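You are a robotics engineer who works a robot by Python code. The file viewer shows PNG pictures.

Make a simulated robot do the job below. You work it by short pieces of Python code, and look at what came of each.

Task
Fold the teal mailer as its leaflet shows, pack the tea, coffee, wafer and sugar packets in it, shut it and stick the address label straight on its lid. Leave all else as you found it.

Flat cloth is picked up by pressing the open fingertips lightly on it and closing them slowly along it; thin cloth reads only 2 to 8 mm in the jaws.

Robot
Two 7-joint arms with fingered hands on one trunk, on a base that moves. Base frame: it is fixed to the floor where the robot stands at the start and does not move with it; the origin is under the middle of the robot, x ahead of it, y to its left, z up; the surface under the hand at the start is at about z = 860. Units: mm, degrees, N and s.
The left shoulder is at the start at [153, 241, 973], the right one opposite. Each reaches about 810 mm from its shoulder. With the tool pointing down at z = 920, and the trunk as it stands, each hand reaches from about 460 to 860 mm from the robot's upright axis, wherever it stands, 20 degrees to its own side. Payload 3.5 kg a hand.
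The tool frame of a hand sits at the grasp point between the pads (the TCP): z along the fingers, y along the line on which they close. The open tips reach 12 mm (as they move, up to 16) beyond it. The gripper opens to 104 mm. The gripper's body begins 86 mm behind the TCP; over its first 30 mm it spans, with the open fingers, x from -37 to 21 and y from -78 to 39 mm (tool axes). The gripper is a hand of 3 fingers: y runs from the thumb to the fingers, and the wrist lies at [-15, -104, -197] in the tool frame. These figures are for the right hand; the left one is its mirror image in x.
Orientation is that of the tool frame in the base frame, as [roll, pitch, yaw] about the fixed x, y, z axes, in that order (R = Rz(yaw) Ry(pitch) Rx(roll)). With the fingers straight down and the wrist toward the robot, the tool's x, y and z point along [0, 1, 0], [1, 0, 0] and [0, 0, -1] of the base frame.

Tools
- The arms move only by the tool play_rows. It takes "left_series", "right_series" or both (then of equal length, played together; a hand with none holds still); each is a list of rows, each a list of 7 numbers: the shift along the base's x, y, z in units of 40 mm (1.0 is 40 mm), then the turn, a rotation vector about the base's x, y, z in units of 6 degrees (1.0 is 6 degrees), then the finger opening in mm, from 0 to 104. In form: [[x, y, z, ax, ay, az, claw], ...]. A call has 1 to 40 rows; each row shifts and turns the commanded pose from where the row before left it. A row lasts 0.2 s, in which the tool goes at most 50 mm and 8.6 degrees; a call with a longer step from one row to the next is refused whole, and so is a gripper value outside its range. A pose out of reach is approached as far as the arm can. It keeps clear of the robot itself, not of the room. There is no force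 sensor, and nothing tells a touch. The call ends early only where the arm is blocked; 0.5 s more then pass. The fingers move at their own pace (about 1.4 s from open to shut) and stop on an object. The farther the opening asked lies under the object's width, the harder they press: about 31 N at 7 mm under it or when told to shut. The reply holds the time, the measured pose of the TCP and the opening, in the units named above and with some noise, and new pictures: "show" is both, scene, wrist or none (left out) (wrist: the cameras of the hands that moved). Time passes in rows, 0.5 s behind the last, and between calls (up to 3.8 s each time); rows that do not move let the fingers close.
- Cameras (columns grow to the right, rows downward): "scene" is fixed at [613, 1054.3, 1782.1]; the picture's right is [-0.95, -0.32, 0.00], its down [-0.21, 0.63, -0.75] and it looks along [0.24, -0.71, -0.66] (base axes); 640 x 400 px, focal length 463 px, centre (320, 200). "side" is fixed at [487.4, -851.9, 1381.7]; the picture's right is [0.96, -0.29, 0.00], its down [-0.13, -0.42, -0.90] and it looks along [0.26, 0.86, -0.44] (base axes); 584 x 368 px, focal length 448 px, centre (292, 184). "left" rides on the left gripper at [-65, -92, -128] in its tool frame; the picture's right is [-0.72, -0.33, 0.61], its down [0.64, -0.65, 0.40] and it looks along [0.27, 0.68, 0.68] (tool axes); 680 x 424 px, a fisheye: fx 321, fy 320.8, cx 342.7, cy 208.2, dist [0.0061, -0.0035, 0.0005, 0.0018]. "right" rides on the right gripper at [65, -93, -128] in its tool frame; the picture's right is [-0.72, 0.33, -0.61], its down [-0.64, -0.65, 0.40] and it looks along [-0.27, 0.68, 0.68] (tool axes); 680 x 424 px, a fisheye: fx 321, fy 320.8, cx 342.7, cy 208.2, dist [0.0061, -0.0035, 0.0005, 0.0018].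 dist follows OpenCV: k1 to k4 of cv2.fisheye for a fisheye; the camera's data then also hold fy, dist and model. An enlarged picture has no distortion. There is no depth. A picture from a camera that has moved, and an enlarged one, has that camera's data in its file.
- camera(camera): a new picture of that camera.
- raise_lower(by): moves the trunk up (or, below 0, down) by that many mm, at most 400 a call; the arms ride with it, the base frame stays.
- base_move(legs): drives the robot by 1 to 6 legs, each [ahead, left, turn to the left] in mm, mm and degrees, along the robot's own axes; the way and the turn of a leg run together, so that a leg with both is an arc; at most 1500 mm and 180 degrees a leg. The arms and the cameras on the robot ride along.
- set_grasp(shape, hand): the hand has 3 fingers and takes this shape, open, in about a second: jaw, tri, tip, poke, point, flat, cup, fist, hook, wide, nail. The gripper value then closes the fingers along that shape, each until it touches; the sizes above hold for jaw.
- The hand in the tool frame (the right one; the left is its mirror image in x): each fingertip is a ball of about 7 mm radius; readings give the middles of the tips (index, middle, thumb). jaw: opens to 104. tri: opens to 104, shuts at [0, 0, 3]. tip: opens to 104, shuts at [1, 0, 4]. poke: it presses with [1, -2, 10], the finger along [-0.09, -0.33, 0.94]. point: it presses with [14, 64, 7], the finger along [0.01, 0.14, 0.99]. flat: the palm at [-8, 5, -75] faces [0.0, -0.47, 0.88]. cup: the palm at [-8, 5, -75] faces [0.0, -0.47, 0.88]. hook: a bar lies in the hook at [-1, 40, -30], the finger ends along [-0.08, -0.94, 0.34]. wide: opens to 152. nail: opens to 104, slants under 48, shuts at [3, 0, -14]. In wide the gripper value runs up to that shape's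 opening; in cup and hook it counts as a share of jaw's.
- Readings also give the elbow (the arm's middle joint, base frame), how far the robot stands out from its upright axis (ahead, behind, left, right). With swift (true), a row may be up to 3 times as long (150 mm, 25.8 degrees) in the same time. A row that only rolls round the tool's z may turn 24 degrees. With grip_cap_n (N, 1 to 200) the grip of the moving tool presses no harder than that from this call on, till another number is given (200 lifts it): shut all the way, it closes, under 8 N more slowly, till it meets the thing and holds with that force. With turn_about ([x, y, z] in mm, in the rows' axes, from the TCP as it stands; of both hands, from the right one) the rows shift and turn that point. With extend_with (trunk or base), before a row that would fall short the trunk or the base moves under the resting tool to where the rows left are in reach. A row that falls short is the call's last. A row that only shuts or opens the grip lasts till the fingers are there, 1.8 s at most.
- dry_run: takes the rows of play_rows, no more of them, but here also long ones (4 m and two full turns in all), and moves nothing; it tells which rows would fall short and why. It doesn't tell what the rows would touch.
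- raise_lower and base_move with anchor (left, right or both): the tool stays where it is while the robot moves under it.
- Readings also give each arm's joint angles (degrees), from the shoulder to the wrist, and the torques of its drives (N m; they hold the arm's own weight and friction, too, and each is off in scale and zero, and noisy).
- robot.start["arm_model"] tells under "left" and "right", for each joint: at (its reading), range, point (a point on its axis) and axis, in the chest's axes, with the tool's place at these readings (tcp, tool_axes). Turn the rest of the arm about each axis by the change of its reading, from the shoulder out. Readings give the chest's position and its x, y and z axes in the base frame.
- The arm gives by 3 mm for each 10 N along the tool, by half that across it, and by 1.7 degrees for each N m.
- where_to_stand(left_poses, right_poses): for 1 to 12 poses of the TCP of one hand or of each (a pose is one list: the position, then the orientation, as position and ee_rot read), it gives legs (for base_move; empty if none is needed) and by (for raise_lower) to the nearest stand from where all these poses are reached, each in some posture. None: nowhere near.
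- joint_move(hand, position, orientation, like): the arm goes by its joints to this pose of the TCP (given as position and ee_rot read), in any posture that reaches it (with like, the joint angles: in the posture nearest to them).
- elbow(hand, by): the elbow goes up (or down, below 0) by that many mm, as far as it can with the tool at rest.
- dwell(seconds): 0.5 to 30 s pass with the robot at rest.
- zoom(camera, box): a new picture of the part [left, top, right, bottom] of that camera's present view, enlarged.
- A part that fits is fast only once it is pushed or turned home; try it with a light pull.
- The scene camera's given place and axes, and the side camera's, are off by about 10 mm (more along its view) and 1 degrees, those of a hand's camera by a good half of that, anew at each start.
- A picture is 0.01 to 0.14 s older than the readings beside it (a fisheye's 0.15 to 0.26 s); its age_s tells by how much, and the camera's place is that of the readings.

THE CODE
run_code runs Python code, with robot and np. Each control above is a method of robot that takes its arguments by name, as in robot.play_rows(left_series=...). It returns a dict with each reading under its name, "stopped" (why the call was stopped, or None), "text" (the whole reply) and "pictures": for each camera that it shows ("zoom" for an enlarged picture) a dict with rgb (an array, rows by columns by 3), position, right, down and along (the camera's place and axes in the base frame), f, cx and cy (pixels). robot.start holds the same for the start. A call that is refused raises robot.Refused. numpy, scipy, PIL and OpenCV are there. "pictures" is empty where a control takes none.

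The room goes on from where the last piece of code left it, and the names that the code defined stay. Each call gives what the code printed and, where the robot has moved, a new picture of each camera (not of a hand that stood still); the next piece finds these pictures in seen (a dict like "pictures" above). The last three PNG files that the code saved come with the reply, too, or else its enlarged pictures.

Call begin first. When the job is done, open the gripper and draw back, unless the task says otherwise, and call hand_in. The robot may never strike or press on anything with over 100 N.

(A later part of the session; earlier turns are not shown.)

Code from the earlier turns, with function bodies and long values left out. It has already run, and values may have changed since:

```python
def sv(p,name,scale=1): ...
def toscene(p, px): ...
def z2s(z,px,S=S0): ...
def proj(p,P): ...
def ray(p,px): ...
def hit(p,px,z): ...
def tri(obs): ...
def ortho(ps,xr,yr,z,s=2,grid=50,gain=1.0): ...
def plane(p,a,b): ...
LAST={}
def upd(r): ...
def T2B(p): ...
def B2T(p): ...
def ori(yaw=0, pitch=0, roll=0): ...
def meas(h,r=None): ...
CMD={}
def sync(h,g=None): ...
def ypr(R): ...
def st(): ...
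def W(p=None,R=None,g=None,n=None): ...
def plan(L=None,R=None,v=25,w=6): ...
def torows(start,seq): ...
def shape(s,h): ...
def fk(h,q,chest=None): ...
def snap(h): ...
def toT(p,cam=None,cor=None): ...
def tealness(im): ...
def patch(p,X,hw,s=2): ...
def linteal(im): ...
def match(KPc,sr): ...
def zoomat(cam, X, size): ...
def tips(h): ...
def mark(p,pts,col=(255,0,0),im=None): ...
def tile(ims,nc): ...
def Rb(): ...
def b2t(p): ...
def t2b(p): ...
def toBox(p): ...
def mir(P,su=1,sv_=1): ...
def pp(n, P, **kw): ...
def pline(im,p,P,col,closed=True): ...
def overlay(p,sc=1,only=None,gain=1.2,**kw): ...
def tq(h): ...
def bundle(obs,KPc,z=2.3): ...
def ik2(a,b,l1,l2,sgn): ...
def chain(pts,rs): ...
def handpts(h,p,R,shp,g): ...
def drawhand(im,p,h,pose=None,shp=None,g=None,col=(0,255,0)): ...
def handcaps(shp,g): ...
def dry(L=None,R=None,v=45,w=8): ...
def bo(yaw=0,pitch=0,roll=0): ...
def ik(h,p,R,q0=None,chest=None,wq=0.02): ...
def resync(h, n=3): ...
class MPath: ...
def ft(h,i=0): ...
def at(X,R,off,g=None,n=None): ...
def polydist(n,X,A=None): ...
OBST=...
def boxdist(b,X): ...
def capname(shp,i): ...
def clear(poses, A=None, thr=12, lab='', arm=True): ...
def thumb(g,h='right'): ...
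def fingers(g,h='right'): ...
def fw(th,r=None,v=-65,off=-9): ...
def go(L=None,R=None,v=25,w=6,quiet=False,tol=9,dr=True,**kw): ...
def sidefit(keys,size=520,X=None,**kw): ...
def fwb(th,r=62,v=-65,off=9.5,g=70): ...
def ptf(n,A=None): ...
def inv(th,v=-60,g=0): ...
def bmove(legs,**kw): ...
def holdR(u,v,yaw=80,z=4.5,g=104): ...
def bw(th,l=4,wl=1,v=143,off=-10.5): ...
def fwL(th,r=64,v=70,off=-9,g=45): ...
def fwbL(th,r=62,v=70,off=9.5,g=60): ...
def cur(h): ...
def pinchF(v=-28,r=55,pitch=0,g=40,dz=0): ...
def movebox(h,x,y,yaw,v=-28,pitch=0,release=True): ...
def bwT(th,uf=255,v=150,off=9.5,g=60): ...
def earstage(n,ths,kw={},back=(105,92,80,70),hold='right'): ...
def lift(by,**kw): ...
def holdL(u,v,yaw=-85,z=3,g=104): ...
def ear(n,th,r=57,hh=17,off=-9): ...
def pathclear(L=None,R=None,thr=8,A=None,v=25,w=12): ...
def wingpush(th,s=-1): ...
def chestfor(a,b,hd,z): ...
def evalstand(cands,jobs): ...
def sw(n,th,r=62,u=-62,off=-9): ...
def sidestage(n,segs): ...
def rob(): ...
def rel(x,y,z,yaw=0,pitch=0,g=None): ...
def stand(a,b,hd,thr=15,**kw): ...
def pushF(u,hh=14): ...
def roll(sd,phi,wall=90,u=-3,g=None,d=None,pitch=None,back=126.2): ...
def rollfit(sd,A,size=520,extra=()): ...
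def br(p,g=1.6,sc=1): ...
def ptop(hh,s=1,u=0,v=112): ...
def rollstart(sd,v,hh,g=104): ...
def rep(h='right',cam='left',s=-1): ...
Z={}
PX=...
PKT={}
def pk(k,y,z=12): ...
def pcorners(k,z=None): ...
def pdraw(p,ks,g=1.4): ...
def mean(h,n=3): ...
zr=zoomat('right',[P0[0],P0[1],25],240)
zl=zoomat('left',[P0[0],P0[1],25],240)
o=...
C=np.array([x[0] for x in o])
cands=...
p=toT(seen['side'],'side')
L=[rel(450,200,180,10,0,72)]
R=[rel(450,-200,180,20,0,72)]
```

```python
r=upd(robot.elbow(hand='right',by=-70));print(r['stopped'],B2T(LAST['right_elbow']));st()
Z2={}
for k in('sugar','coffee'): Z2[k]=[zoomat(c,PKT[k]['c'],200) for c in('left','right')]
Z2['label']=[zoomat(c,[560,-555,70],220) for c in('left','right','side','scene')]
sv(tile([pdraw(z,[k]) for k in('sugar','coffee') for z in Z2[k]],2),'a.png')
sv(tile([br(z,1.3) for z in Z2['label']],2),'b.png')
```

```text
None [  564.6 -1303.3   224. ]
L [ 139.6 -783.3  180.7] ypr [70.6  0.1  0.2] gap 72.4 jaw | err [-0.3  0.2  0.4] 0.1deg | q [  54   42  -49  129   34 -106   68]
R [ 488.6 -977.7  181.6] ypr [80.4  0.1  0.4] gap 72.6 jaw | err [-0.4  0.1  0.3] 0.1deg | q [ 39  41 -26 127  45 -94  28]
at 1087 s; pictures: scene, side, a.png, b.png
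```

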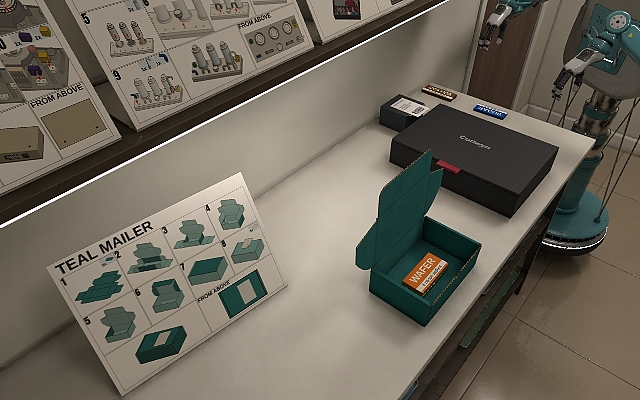

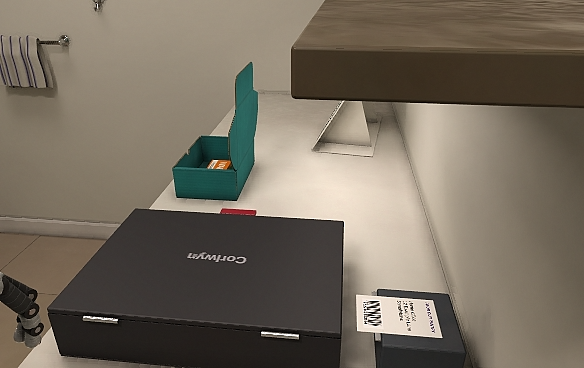

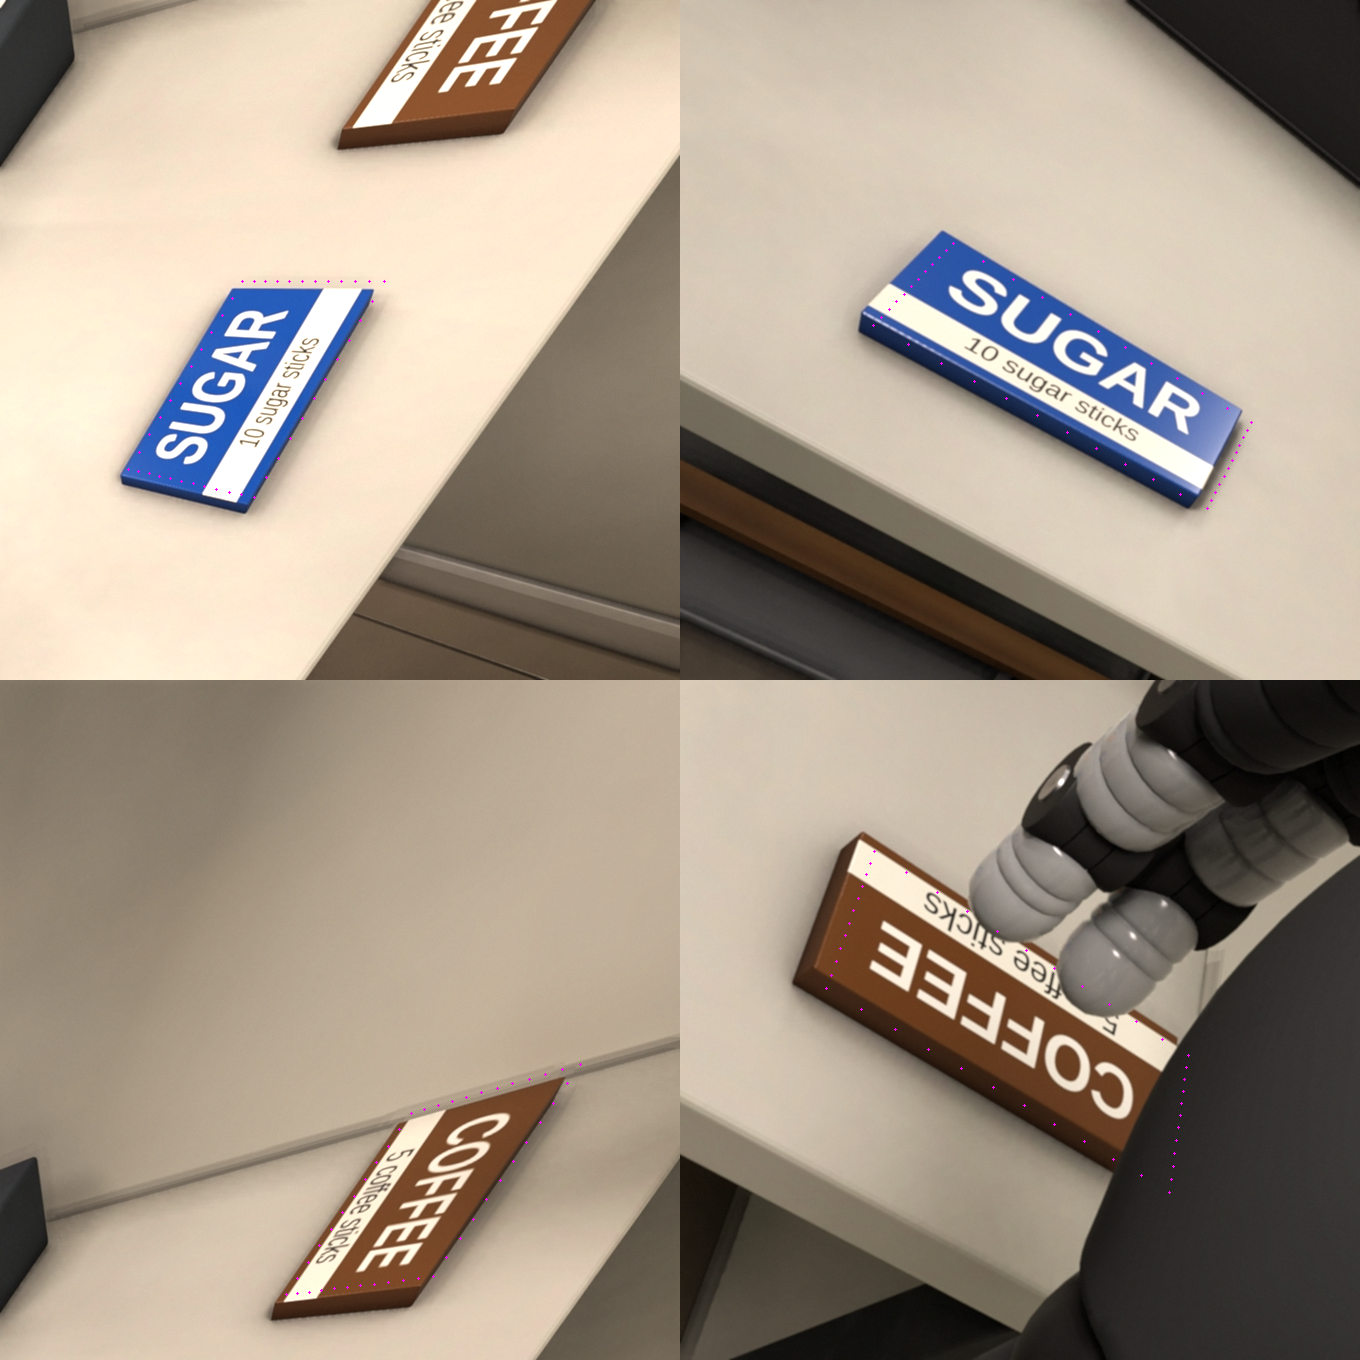

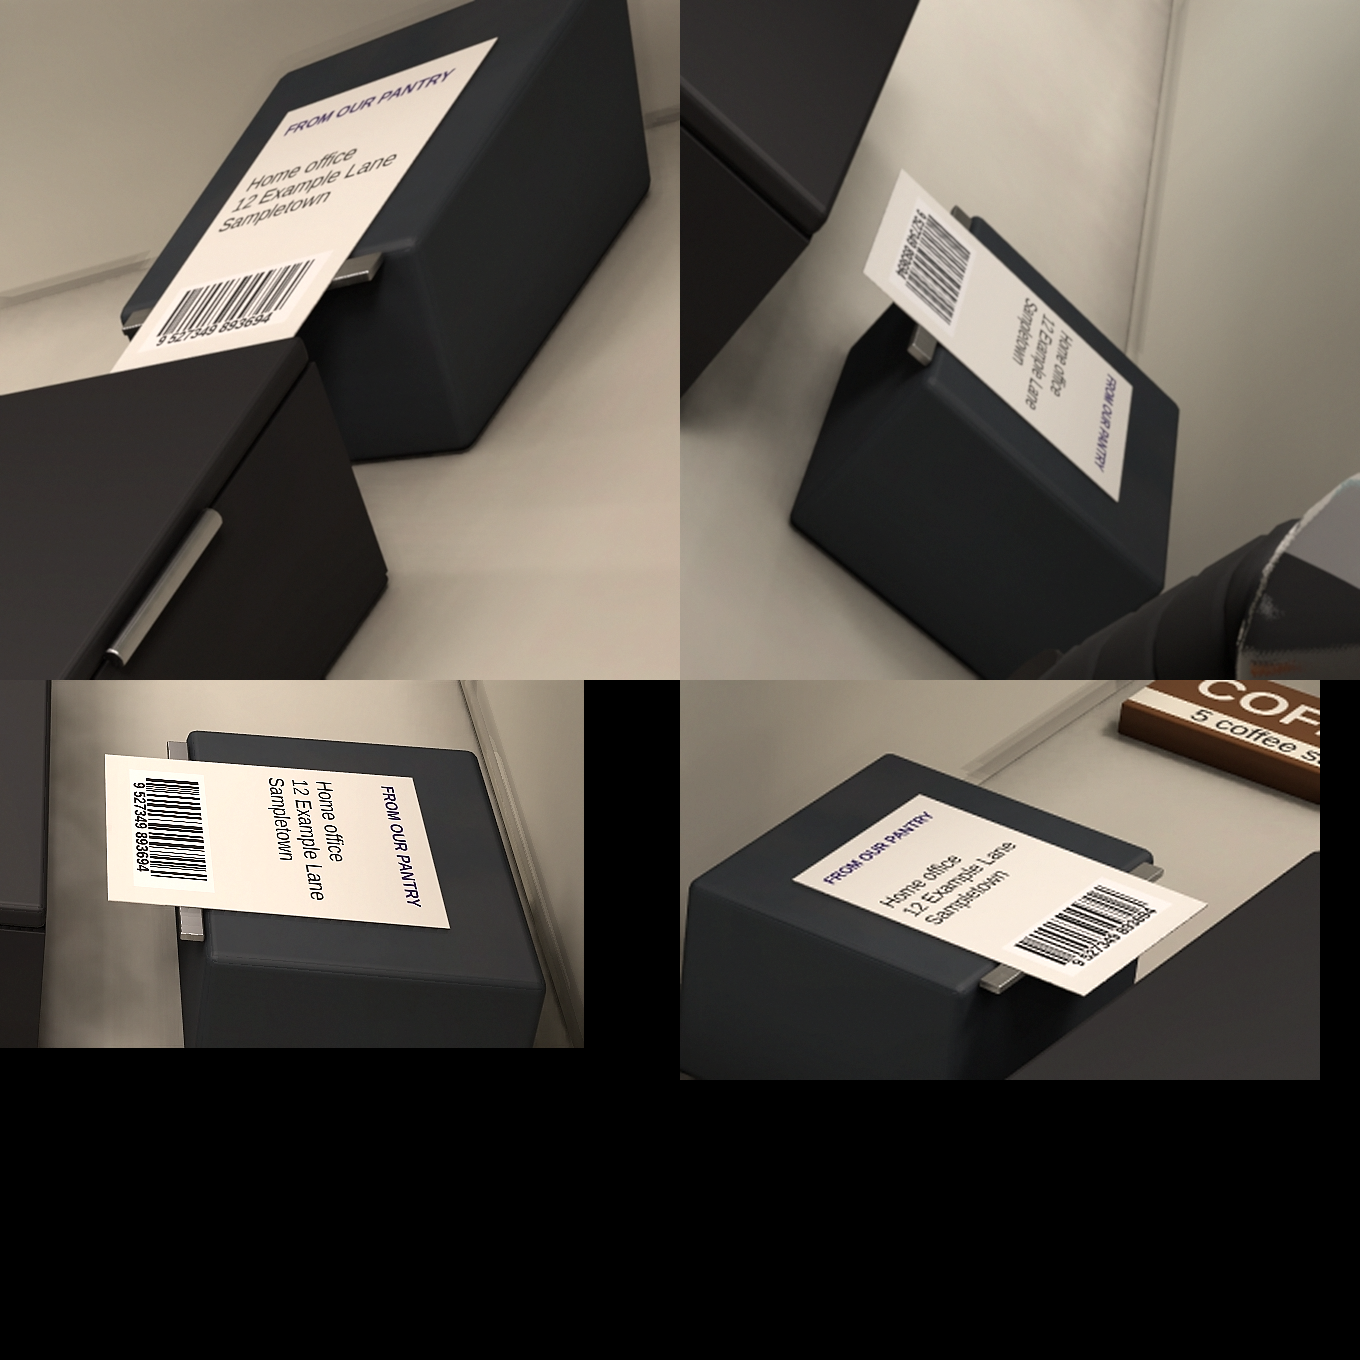

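```python
l,r_=Z2['sugar']
o=[tri([(l,a),(r_,b),(Z['sugar'][0],c),(Z['sugar'][1],d)]) for a,b,c,d in zip([(373,290),(246,504),(121,476),(232,289)],[(521,490),(181,313),(262,231),(562,411)],*PX['sugar'])]
print('sugar4',[(x[0].round(1).tolist(),np.round(x[1],1).tolist()) for x in o])
o=[tri([(l,a),(r_,b)]) for a,b in zip([(373,290),(246,504),(121,476),(232,289)],[(521,490),(181,313),(262,231),(562,411)])]
print('sugar2',[(x[0].round(1).tolist(),np.round(x[1],1).tolist()) for x in o],np.mean([x[0] for x in o],0))
l,r_=Z2['coffee']
print('coffee',[tri([(l,a),(r_,b)]) for a,b in zip([(421,606),(277,624)],[(135,287),(181,152)])])
print('wall',[hit(l,px,0).round() for px in[(60,538),(670,368)]])
l,r_,s_,c_=Z2['label']
LB={'fr':[(l,(498,37)),(r_,(438,502)),(s_,(449,248)),(c_,(239,114))],'fl':[(l,(286,113)),(r_,(453,386)),(s_,(412,98)),(c_,(112,199))],
'nl':[(r_,(223,169)),(s_,(105,74)),(c_,(405,316))],'nr':[(r_,(183,273)),(s_,(108,220)),(c_,(528,223))],
'bar_r':[(l,(383,252)),(r_,(247,351)),(s_,(203,253)),(c_,(463,183))],'case_fr':[(l,(303,340)),(r_,(148,222)),(s_,(44,230))]}
for k,v in LB.items(): X,e=tri(v);print(k,X.round(1),np.round(e,1))
sv(np.zeros((8,8,3),np.uint8),'a.png')
```

```text
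sugar4 [([429.3, -837.4, 10.8], [2.6, 1.5, 2.7, 1.9]), ([316.5, -845.0, 9.2], [2.1, 1.4, 2.7, 1.3]), ([313.4, -798.4, 9.4], [2.4, 1.1, 1.6, 2.3]), ([427.1, -791.2, 9.2], [2.2, 1.1, 2.4, 1.9])]
sugar2 [([427.8, -837.1, 10.3], [1.5, 1.5]), ([314.8, -844.7, 8.2], [0.1, 0.1]), ([311.7, -797.8, 7.9], [0.4, 0.4]), ([425.9, -790.2, 7.6], [0.3, 0.3])] [ 370.  -817.5    8.5]
coffee [(array([ 522.9, -841.5,   10.1]), [0.7867908766916449, 0.7867908766918309]), (array([ 521.7, -791.1,   10. ]), [0.8987034507580044, 0.8987034507576802])]
wall [array([ 664., -597.,    0.]), array([ 666., -866.,    0.])]
fr [ 609.9 -580.    73.8] [1.4 1.8 2.9 0.6]
fl [ 609.7 -504.4   73.8] [1.1 1.9 2.4 0.8]
nl [ 496.5 -503.9   74. ] [2.5 2.3 1.2]
nr [ 496.6 -579.5   74.1] [2.4 2.2 0.8]
bar_r [ 527.3 -590.9   73.2] [2.4 0.7 2.7 0.3]
case_fr [ 475.5 -603.6   89.4] [2.  1.8 3.5]
at 1087 s; pictures: a.png
```

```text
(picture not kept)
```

```python
PKT['sugar'].update(c=np.array([371,-818,9.5]),yaw=3.7);PKT['coffee'].update(c=np.array([588,-816.5,11]),yaw=1.0)
OBST['shelf']=(np.array([430.,-800,450]),np.array([700.,900,900]))
resync('left',2);resync('right',2)
w=pk('sugar',90,60);w['g']=68
L=[W([260,-790,120],ori(85,0)),w];R=[W([520,-1010,200],ori(70,0))]
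pathclear(L,R,thr=25)
dry(L,R)
```

```text
1 L IK e=0 q=[55, 33, -54, 123, 27, -109, 73]
2 L IK e=0 q=[56, 29, -56, 118, 24, -110, 75]
3 L IK e=0 q=[56, 25, -58, 114, 21, -110, 77]
4 L IK e=0 q=[57, 21, -60, 109, 19, -110, 79]
5 L IK e=0 q=[57, 17, -61, 103, 17, -109, 81]
every row is in reach
left fingertips at the last pose, as now bent (base frame): [[518.0, -563.0, 917.0], [502.0, -557.0, 917.0], [484.0, -643.0, 918.0]]
right fingertips at the last pose, as now bent (base frame): [[581.0, -802.0, 1056.0], [595.0, -813.0, 1056.0], [527.0, -869.0, 1057.0]]
at 1089 s; pictures: scene, side
```

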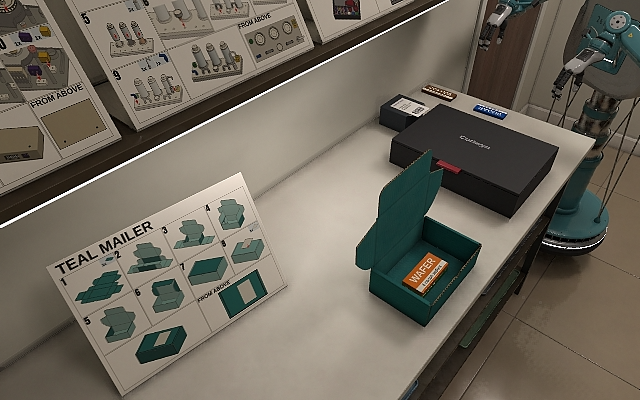

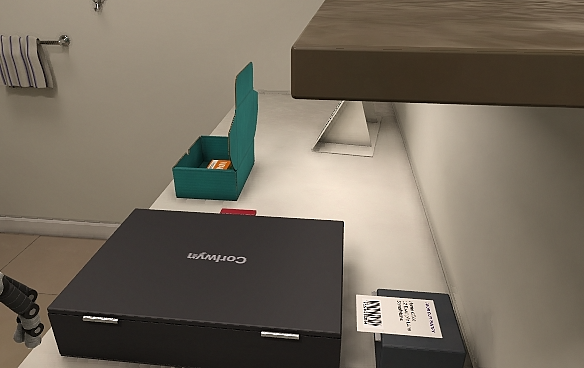

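```python
pathclear(L,None,thr=25)
go(L=L,v=22,w=6);print(B2T(LAST['right_elbow']),B2T(LAST['left_elbow']))
z=[zoomat(c,PKT['sugar']['c'],200) for c in('left','right')]
sv(tile([pdraw(x,['sugar']) for x in z],2),'a.png')
```

```text
1 L IK e=0 q=[55, 33, -54, 123, 27, -109, 73]
2 L IK e=0 q=[56, 29, -56, 118, 24, -110, 75]
3 L IK e=0 q=[56, 25, -58, 114, 21, -110, 77]
4 L IK e=0 q=[57, 21, -60, 109, 19, -110, 79]
5 L IK e=0 q=[57, 17, -61, 103, 17, -109, 81]
11 hands cam/I2=22
L [ 371.8 -817.1   61.4] ypr [93.6 -0.4  0. ] gap 68.5 jaw | err [0.8 0.9 1.4] 0.4deg | q [  62   -6  -71   67   14 -100   94]
R [ 486.7 -978.3  182.4] ypr [80.4  0.1  0.2] gap 72.6 jaw | err [-2.1 -0.6  0.7] 0.0deg | q [ 40  41 -27 127  45 -94  28]
[  564.2 -1302.6   226.3] [  77.7 -918.9  249.2]
at 1092 s; pictures: scene, left, side, a.png
```

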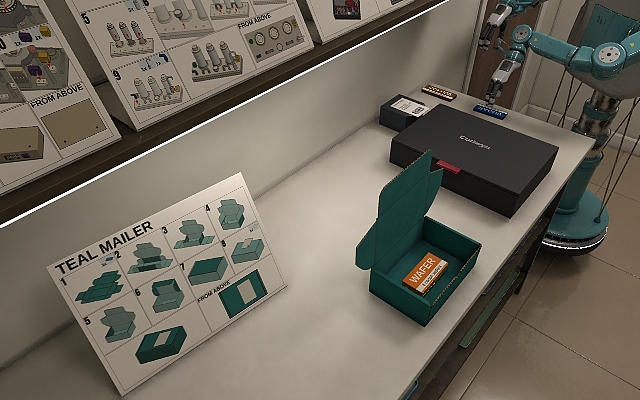

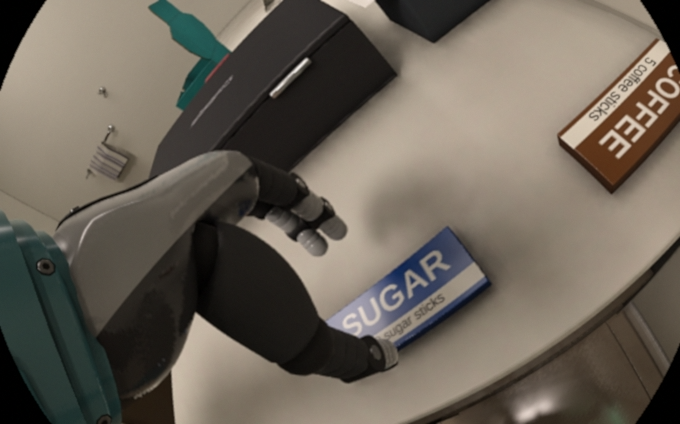

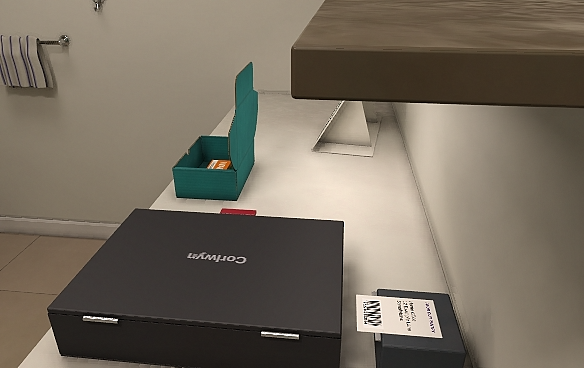

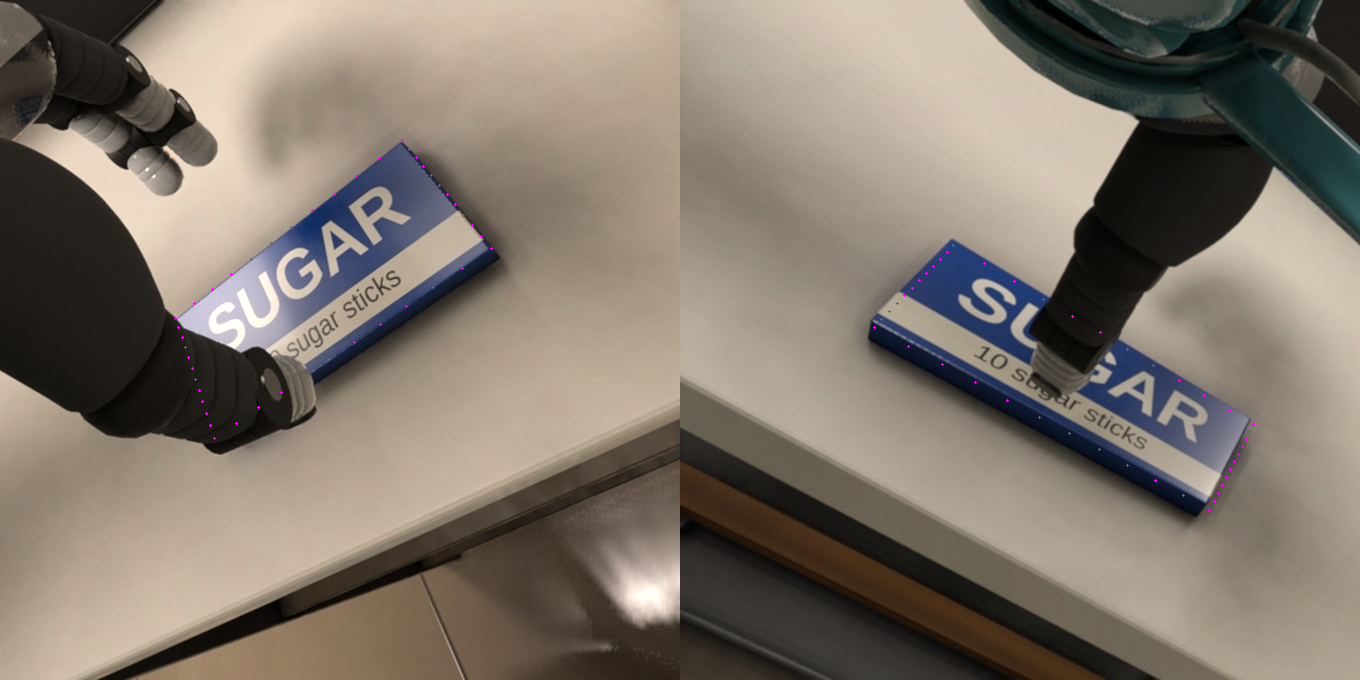

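```python
def grab(h,c,Wd,z=11.4):
    go(**{h[0].upper():[W([c[0],c[1],22])]},v=12,quiet=True);e=mean(h,2)-CMD[h][0];print('err',e)
    go(**{h[0].upper():[W([c[0]-e[0]*.5,c[1]-e[1]*.5,z-e[2]])]},v=3.5,quiet=True);m=mean(h,2);print(m)
    if m[2]>z+1.0:
        go(**{h[0].upper():[W(CMD[h][0]-[0,0,min(3,m[2]-z)],n=2)]},quiet=True);m=mean(h,2);print(m)
    go(**{h[0].upper():[W(g=Wd+4,n=3),W(g=Wd-16,n=4),W(n=3)]},grip_cap_n=10);print(tips(h).round(1))
    return meas(h)[0]
GS=grab('left',PKT['sugar']['c'],47)
z1=zoomat('left',PKT['sugar']['c'],220)
if LAST['left_finger_gap']>39:
    go(L=[W(CMD['left'][0]+[0,0,30])],v=6)
    z2=zoomat('left',PKT['sugar']['c']+[0,0,30],220)
    sv(tile([br(z1,1.4),br(z2,1.4)],2),'a.png',0.8)
```

```text
err [ 1.1 -0.4  0. ]
[ 372.8 -816.8   12.1]
L [ 372.8 -816.7   12.1] ypr [93.5 -0.2 -0.1] gap 43.7 jaw | err [2.4 1.1 0.7] 0.3deg | q [ 66  -7 -86  59  26 -89 103]
R [ 486.9 -978.4  182.2] ypr [80.4 -0.   0.2] gap 72.6 jaw | err [-1.9 -0.7  0.5] 0.1deg | q [ 39  41 -27 127  45 -94  28]
[[ 377.3 -787.7    8.1]
 [ 360.2 -787.9    9.3]
 [ 374.8 -846.4    9.4]]
L [ 370.3 -816.2   43.4] ypr [93.5 -0.2  0. ] gap 43.4 jaw | err [-0.2  1.6  2. ] 0.3deg | q [ 68  -5 -84  64  27 -93 102]
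R [ 487.  -978.4  182.2] ypr [80.4 -0.   0.2] gap 72.6 jaw | err [-1.8 -0.7  0.5] 0.1deg | q [ 39  41 -27 127  45 -94  28]
at 1101 s; pictures: scene, left, side, a.png
```

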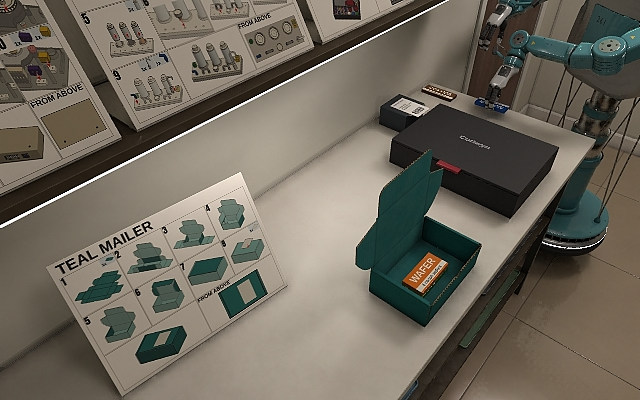

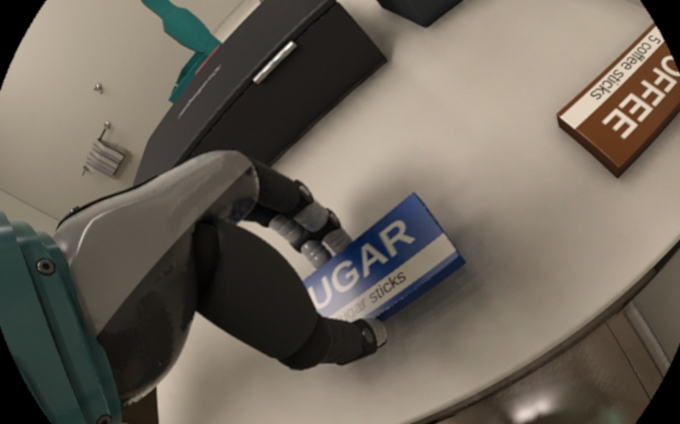

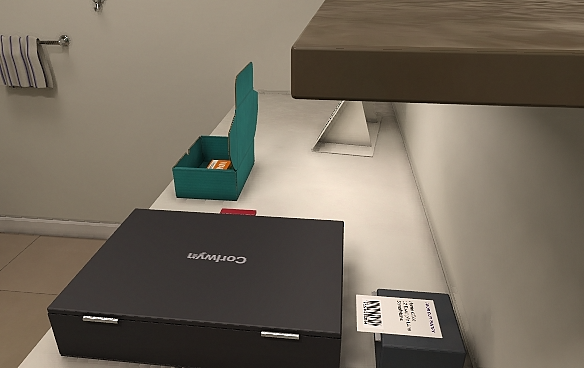

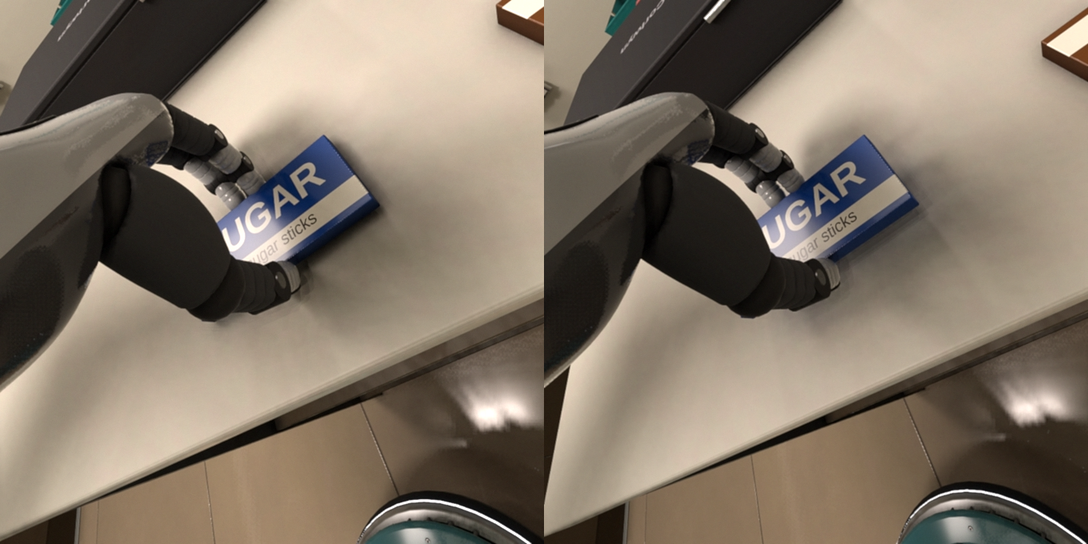

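```python
L=[W([330,-800,90]),W([190,-770,140],ori(65,0))]
pathclear(L,None,thr=20);go(L=L,v=20,w=5)
R=[W([530,-880,130],ori(88,0),72)]
pathclear(None,R,thr=25);go(R=R,v=20,w=5);print(B2T(LAST['right_elbow']))
R=[W([571,-816.5,55],ori(91,0),72)]
pathclear(None,R,thr=25)
if B2T(LAST['right_elbow'])[0]<575:
    go(R=R,v=15,w=5);print(B2T(LAST['right_elbow']))
z=[zoomat(c,PKT['coffee']['c'],220) for c in('left','right')]+[zoomat('scene',[590,-900,170],500)]
sv(tile([pdraw(x,['coffee']) for x in z],3),'a.png',.85)
```

```text
0 hands cam/I2=37
L [ 193.7 -767.8  142.2] ypr [65.1 -0.2  0.3] gap 43.0 jaw | err [3.7 2.2 2.2] 0.4deg | q [ 77  43 -82 118  40 -85  79]
R [ 487.3 -978.5  182. ] ypr [80.4 -0.   0.2] gap 72.6 jaw | err [-1.5 -0.8  0.3] 0.1deg | q [ 39  41 -27 127  45 -94  28]
L [ 193.3 -767.6  142.5] ypr [65.  -0.1  0.3] gap 42.7 jaw | err [3.3 2.4 2.5] 0.3deg | q [ 77  43 -82 118  40 -85  79]
R [ 527.5 -879.1  131.3] ypr [87.9 -0.2  0.1] gap 72.6 jaw | err [-2.5  0.9  1.3] 0.2deg | q [ 48  31 -34  97  45 -79   8]
[  547.  -1243.9   225.5]
L [ 191.8 -767.8  143.4] ypr [65.  -0.1  0.3] gap 42.7 jaw | err [1.8 2.2 3.4] 0.3deg | q [ 77  43 -82 118  40 -85  79]
R [ 570.  -814.2   55.5] ypr [90.7 -0.2 -0.1] gap 72.6 jaw | err [-1.   2.3  0.5] 0.4deg | q [ 54  21 -36  63  47 -62 -12]
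[  514.1 -1189.2   234.7]
at 1108 s; pictures: scene, right, left, side, a.png
```

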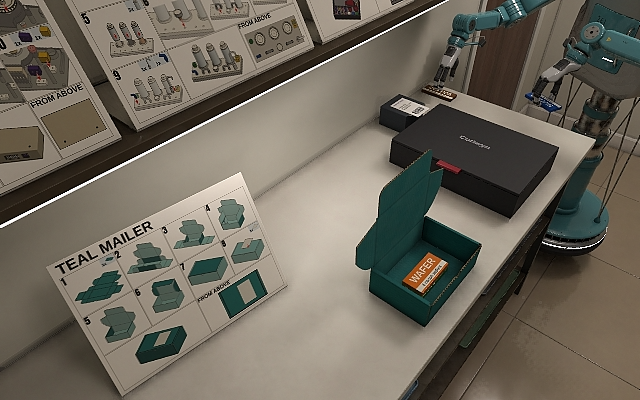

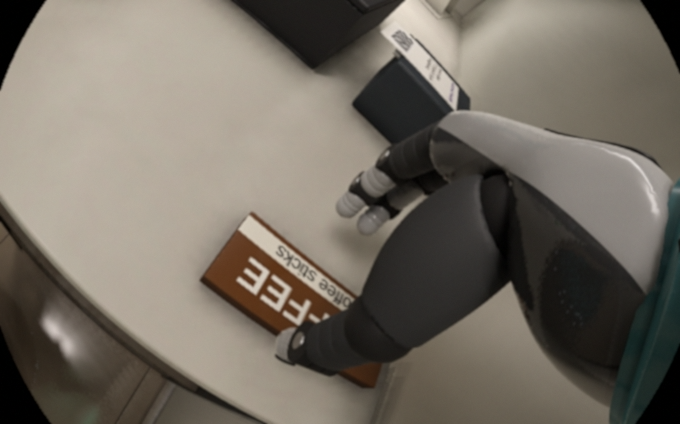

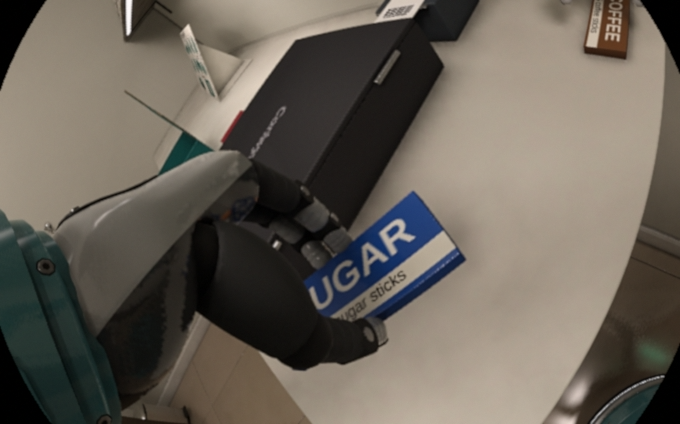

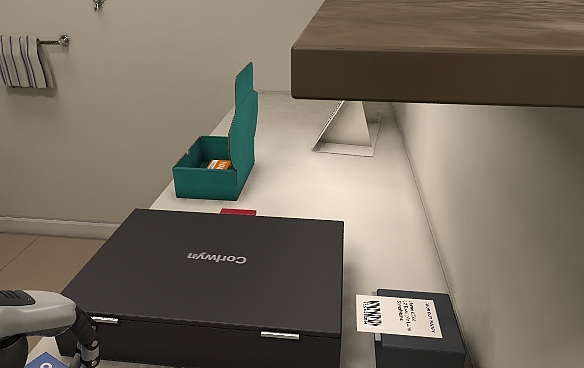

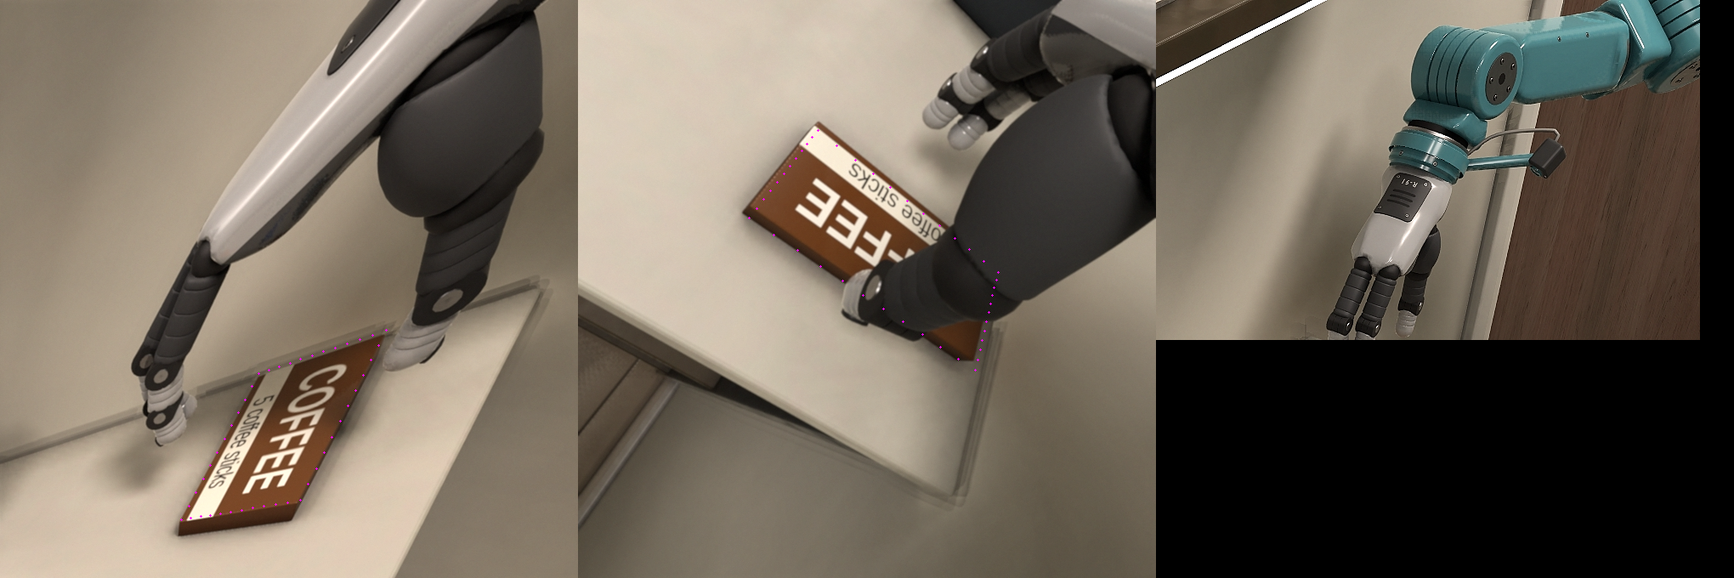

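```python
GC=grab('right',[577,-816.5],51.4,z=11.8)
z1=zoomat('left',PKT['coffee']['c'],220)
if LAST['right_finger_gap']>43:
    go(R=[W(CMD['right'][0]+[-8,0,30])],v=6)
    z2=zoomat('left',PKT['coffee']['c']+[0,0,30],220)
    sv(tile([br(z1,1.4),br(z2,1.4)],2),'a.png',0.8)
```

```text
err [-1.9  0.3  1.5]
[ 575.7 -817.5   12.2]
L [ 191.7 -767.9  143.5] ypr [65.  -0.1  0.3] gap 43.2 jaw | err [1.7 2.1 3.5] 0.3deg | q [ 77  43 -82 118  40 -85  79]
R [ 575.1 -817.3   11.6] ypr [90.7 -0.   0. ] gap 47.5 jaw | err [-2.8 -0.7  1.3] 0.3deg | q [ 52  19 -36  55  48 -55 -18]
[[ 569.  -785.4    8. ]
 [ 585.9 -785.6    8.2]
 [ 575.7 -847.5    8.6]]
L [ 191.8 -767.8  143.4] ypr [65.  -0.1  0.3] gap 43.2 jaw | err [1.8 2.2 3.4] 0.3deg | q [ 77  43 -82 118  40 -85  79]
R [ 567.  -816.7   40.4] ypr [90.8 -0.2 -0.2] gap 47.0 jaw | err [-2.9 -0.1  0.1] 0.3deg | q [ 52  21 -36  62  47 -60 -13]
at 1117 s; pictures: scene, right, side, a.png
```

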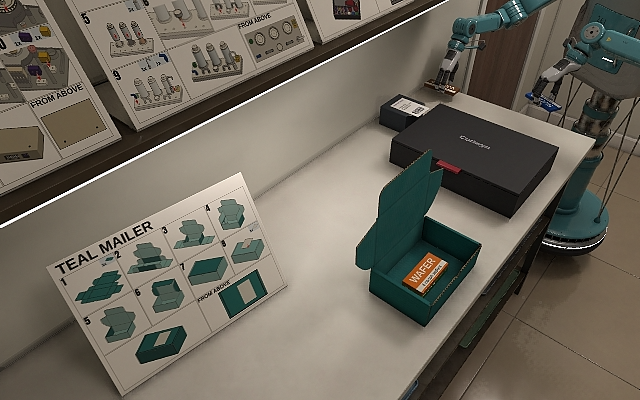

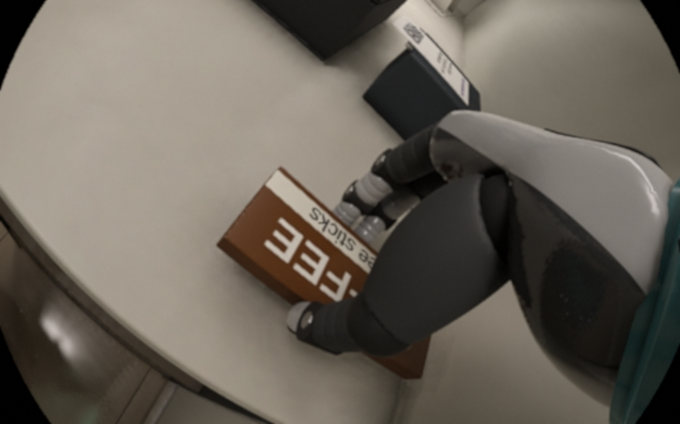

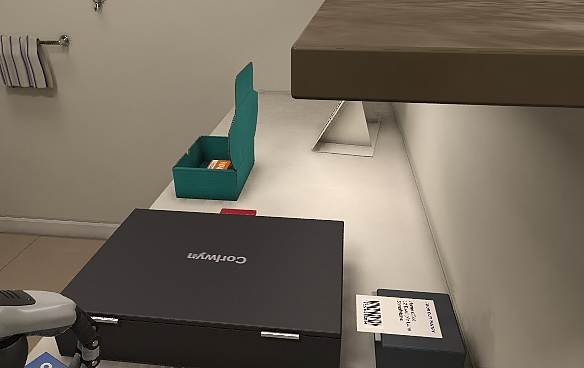

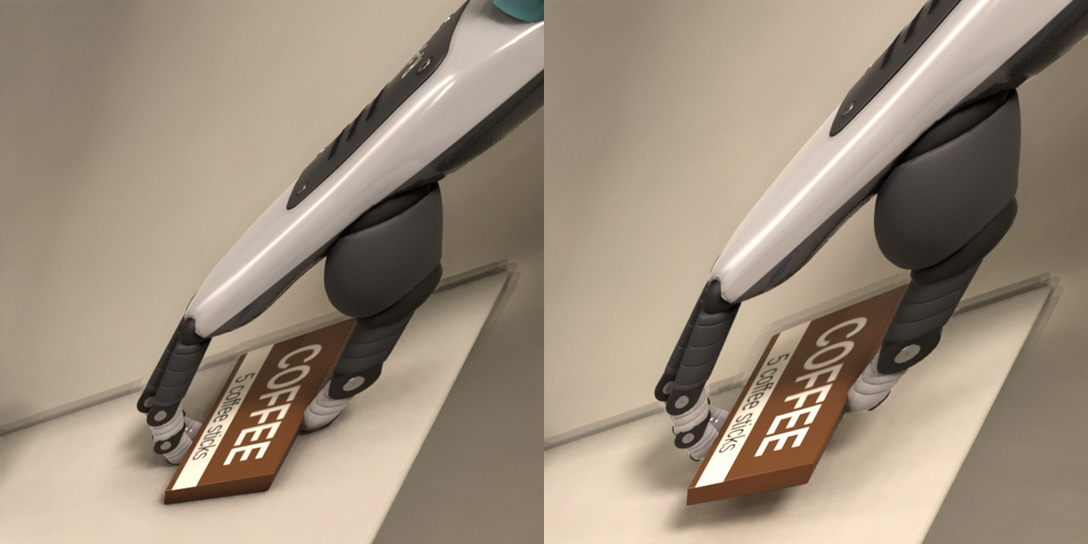

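```python
go(R=[W([500,-800,70],ori(80,0))],v=15,w=4,quiet=True)
ZL=[zoomat('right',[520,-560,70],160)]
go(R=[W([450,-860,170],ori(75,0))],v=18,w=4);print(B2T(LAST['right_elbow']))
stand(-200,-1290,60)
L=[rel(480,200,230,-10,0)];R=[rel(480,-200,230,10,0)]
pathclear(L,R,thr=20);go(L=L,R=R,v=20,w=5)
stand(-430,-1280,60);stand(-430,-1280,0)
sv(br(ZL[0],1.4),'a.png')
```

```text
L [ 191.8 -767.8  143.4] ypr [65.  -0.1  0.3] gap 43.2 jaw | err [1.8 2.2 3.4] 0.3deg | q [ 77  43 -82 118  40 -85  79]
R [ 449.5 -859.   170.6] ypr [75.2 -0.1 -0.2] gap 47.0 jaw | err [-0.5  1.   0.6] 0.3deg | q [ 50  18 -37 104  27 -95  29]
[  502.3 -1190.6   220.4]
base None [ -202.6 -1292.8] 60.4 chest [ -188.1 -1266.8   408.1]
L [-136.9 -774.8  230.5] ypr [50.2 -0.1  0. ] gap 43.2 jaw | err [2.5 1.9 0.5] 0.2deg | q [ 85  55 -74 122  59 -79  56]
R [ 210.1 -974.5  228.9] ypr [70.4 -0.2 -0.1] gap 46.9 jaw | err [ 1.7 -0.2 -1.1] 0.2deg | q [  50   34  -28  122   41 -106   35]
base None [ -421.2 -1277. ] 60.4 chest [ -407.5 -1252.    407.5]
base None [ -432.3 -1279. ] -1.0 chest [ -402.4 -1280.8   409.3]
at 1131 s; pictures: scene, right, left, side, a.png
```

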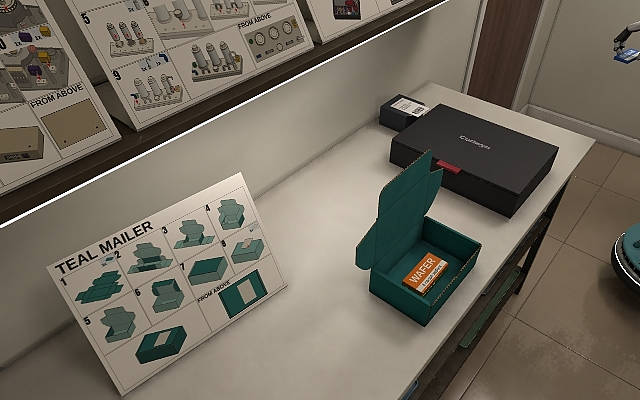

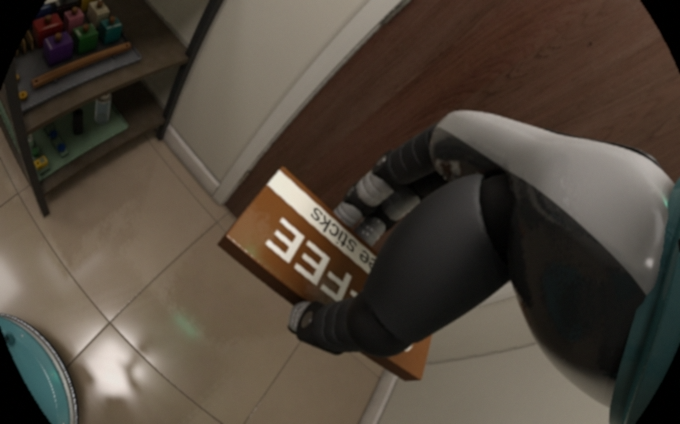

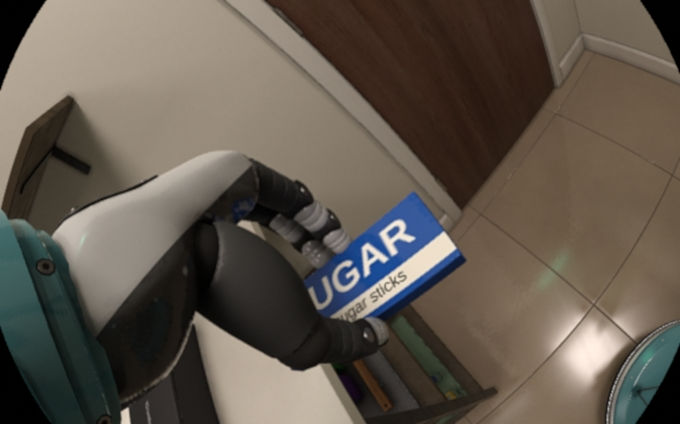

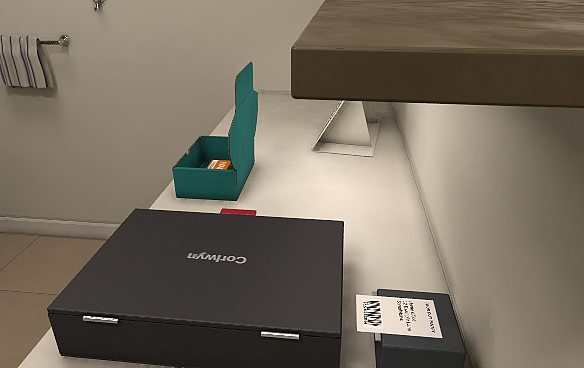

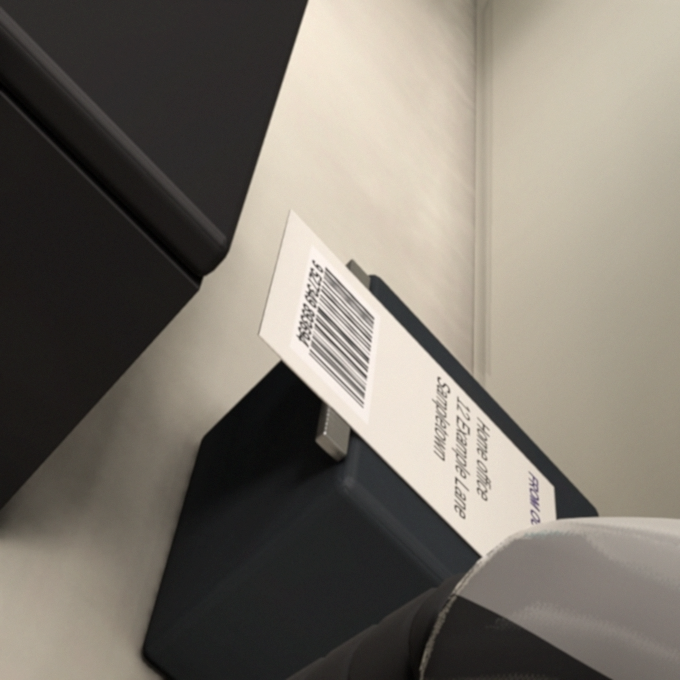

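```python
stand(-430,-600,0);stand(-420,20,0)
resync('left',2);resync('right',2)
R=[W([110,-80,200],bo(5,0)),W([122,38,160],bo(0,0)),W([132,38,120]),W([132,38,60])]
L=[W([85,235,210],ori(-15,0))]
pathclear(L,R,thr=12)
go(L=L,R=R,v=20,w=5);print(mean('right',2))
z=[zoomat(c,[134,26,35],220) for c in('left','right')]
sv(tile([br(z[0],1.8),br(z[1],1.8)],2),'a.png')
```

```text
base None [-425.4 -586.6] -0.4 chest [-397.3 -582.9  408.9]
base None [-425.6   21.2] -0.1 chest [-393.4   16.   408.2]
L [ 86.2 234.5 207.7] ypr [-15.1   0.1   0. ] gap 44.3 jaw | err [ 1.2 -0.5 -2.3] 0.1deg | q [ 82  57 -74 115  60 -70  45]
R [132.   38.   58.4] ypr [0.  0.2 0.3] gap 46.6 jaw | err [-0.   0.  -1.6] 0.4deg | q [ 57   2 -65  75  15 -80  61]
[132.   37.9  58.7]
at 1146 s; pictures: scene, right, left, side, a.png
```

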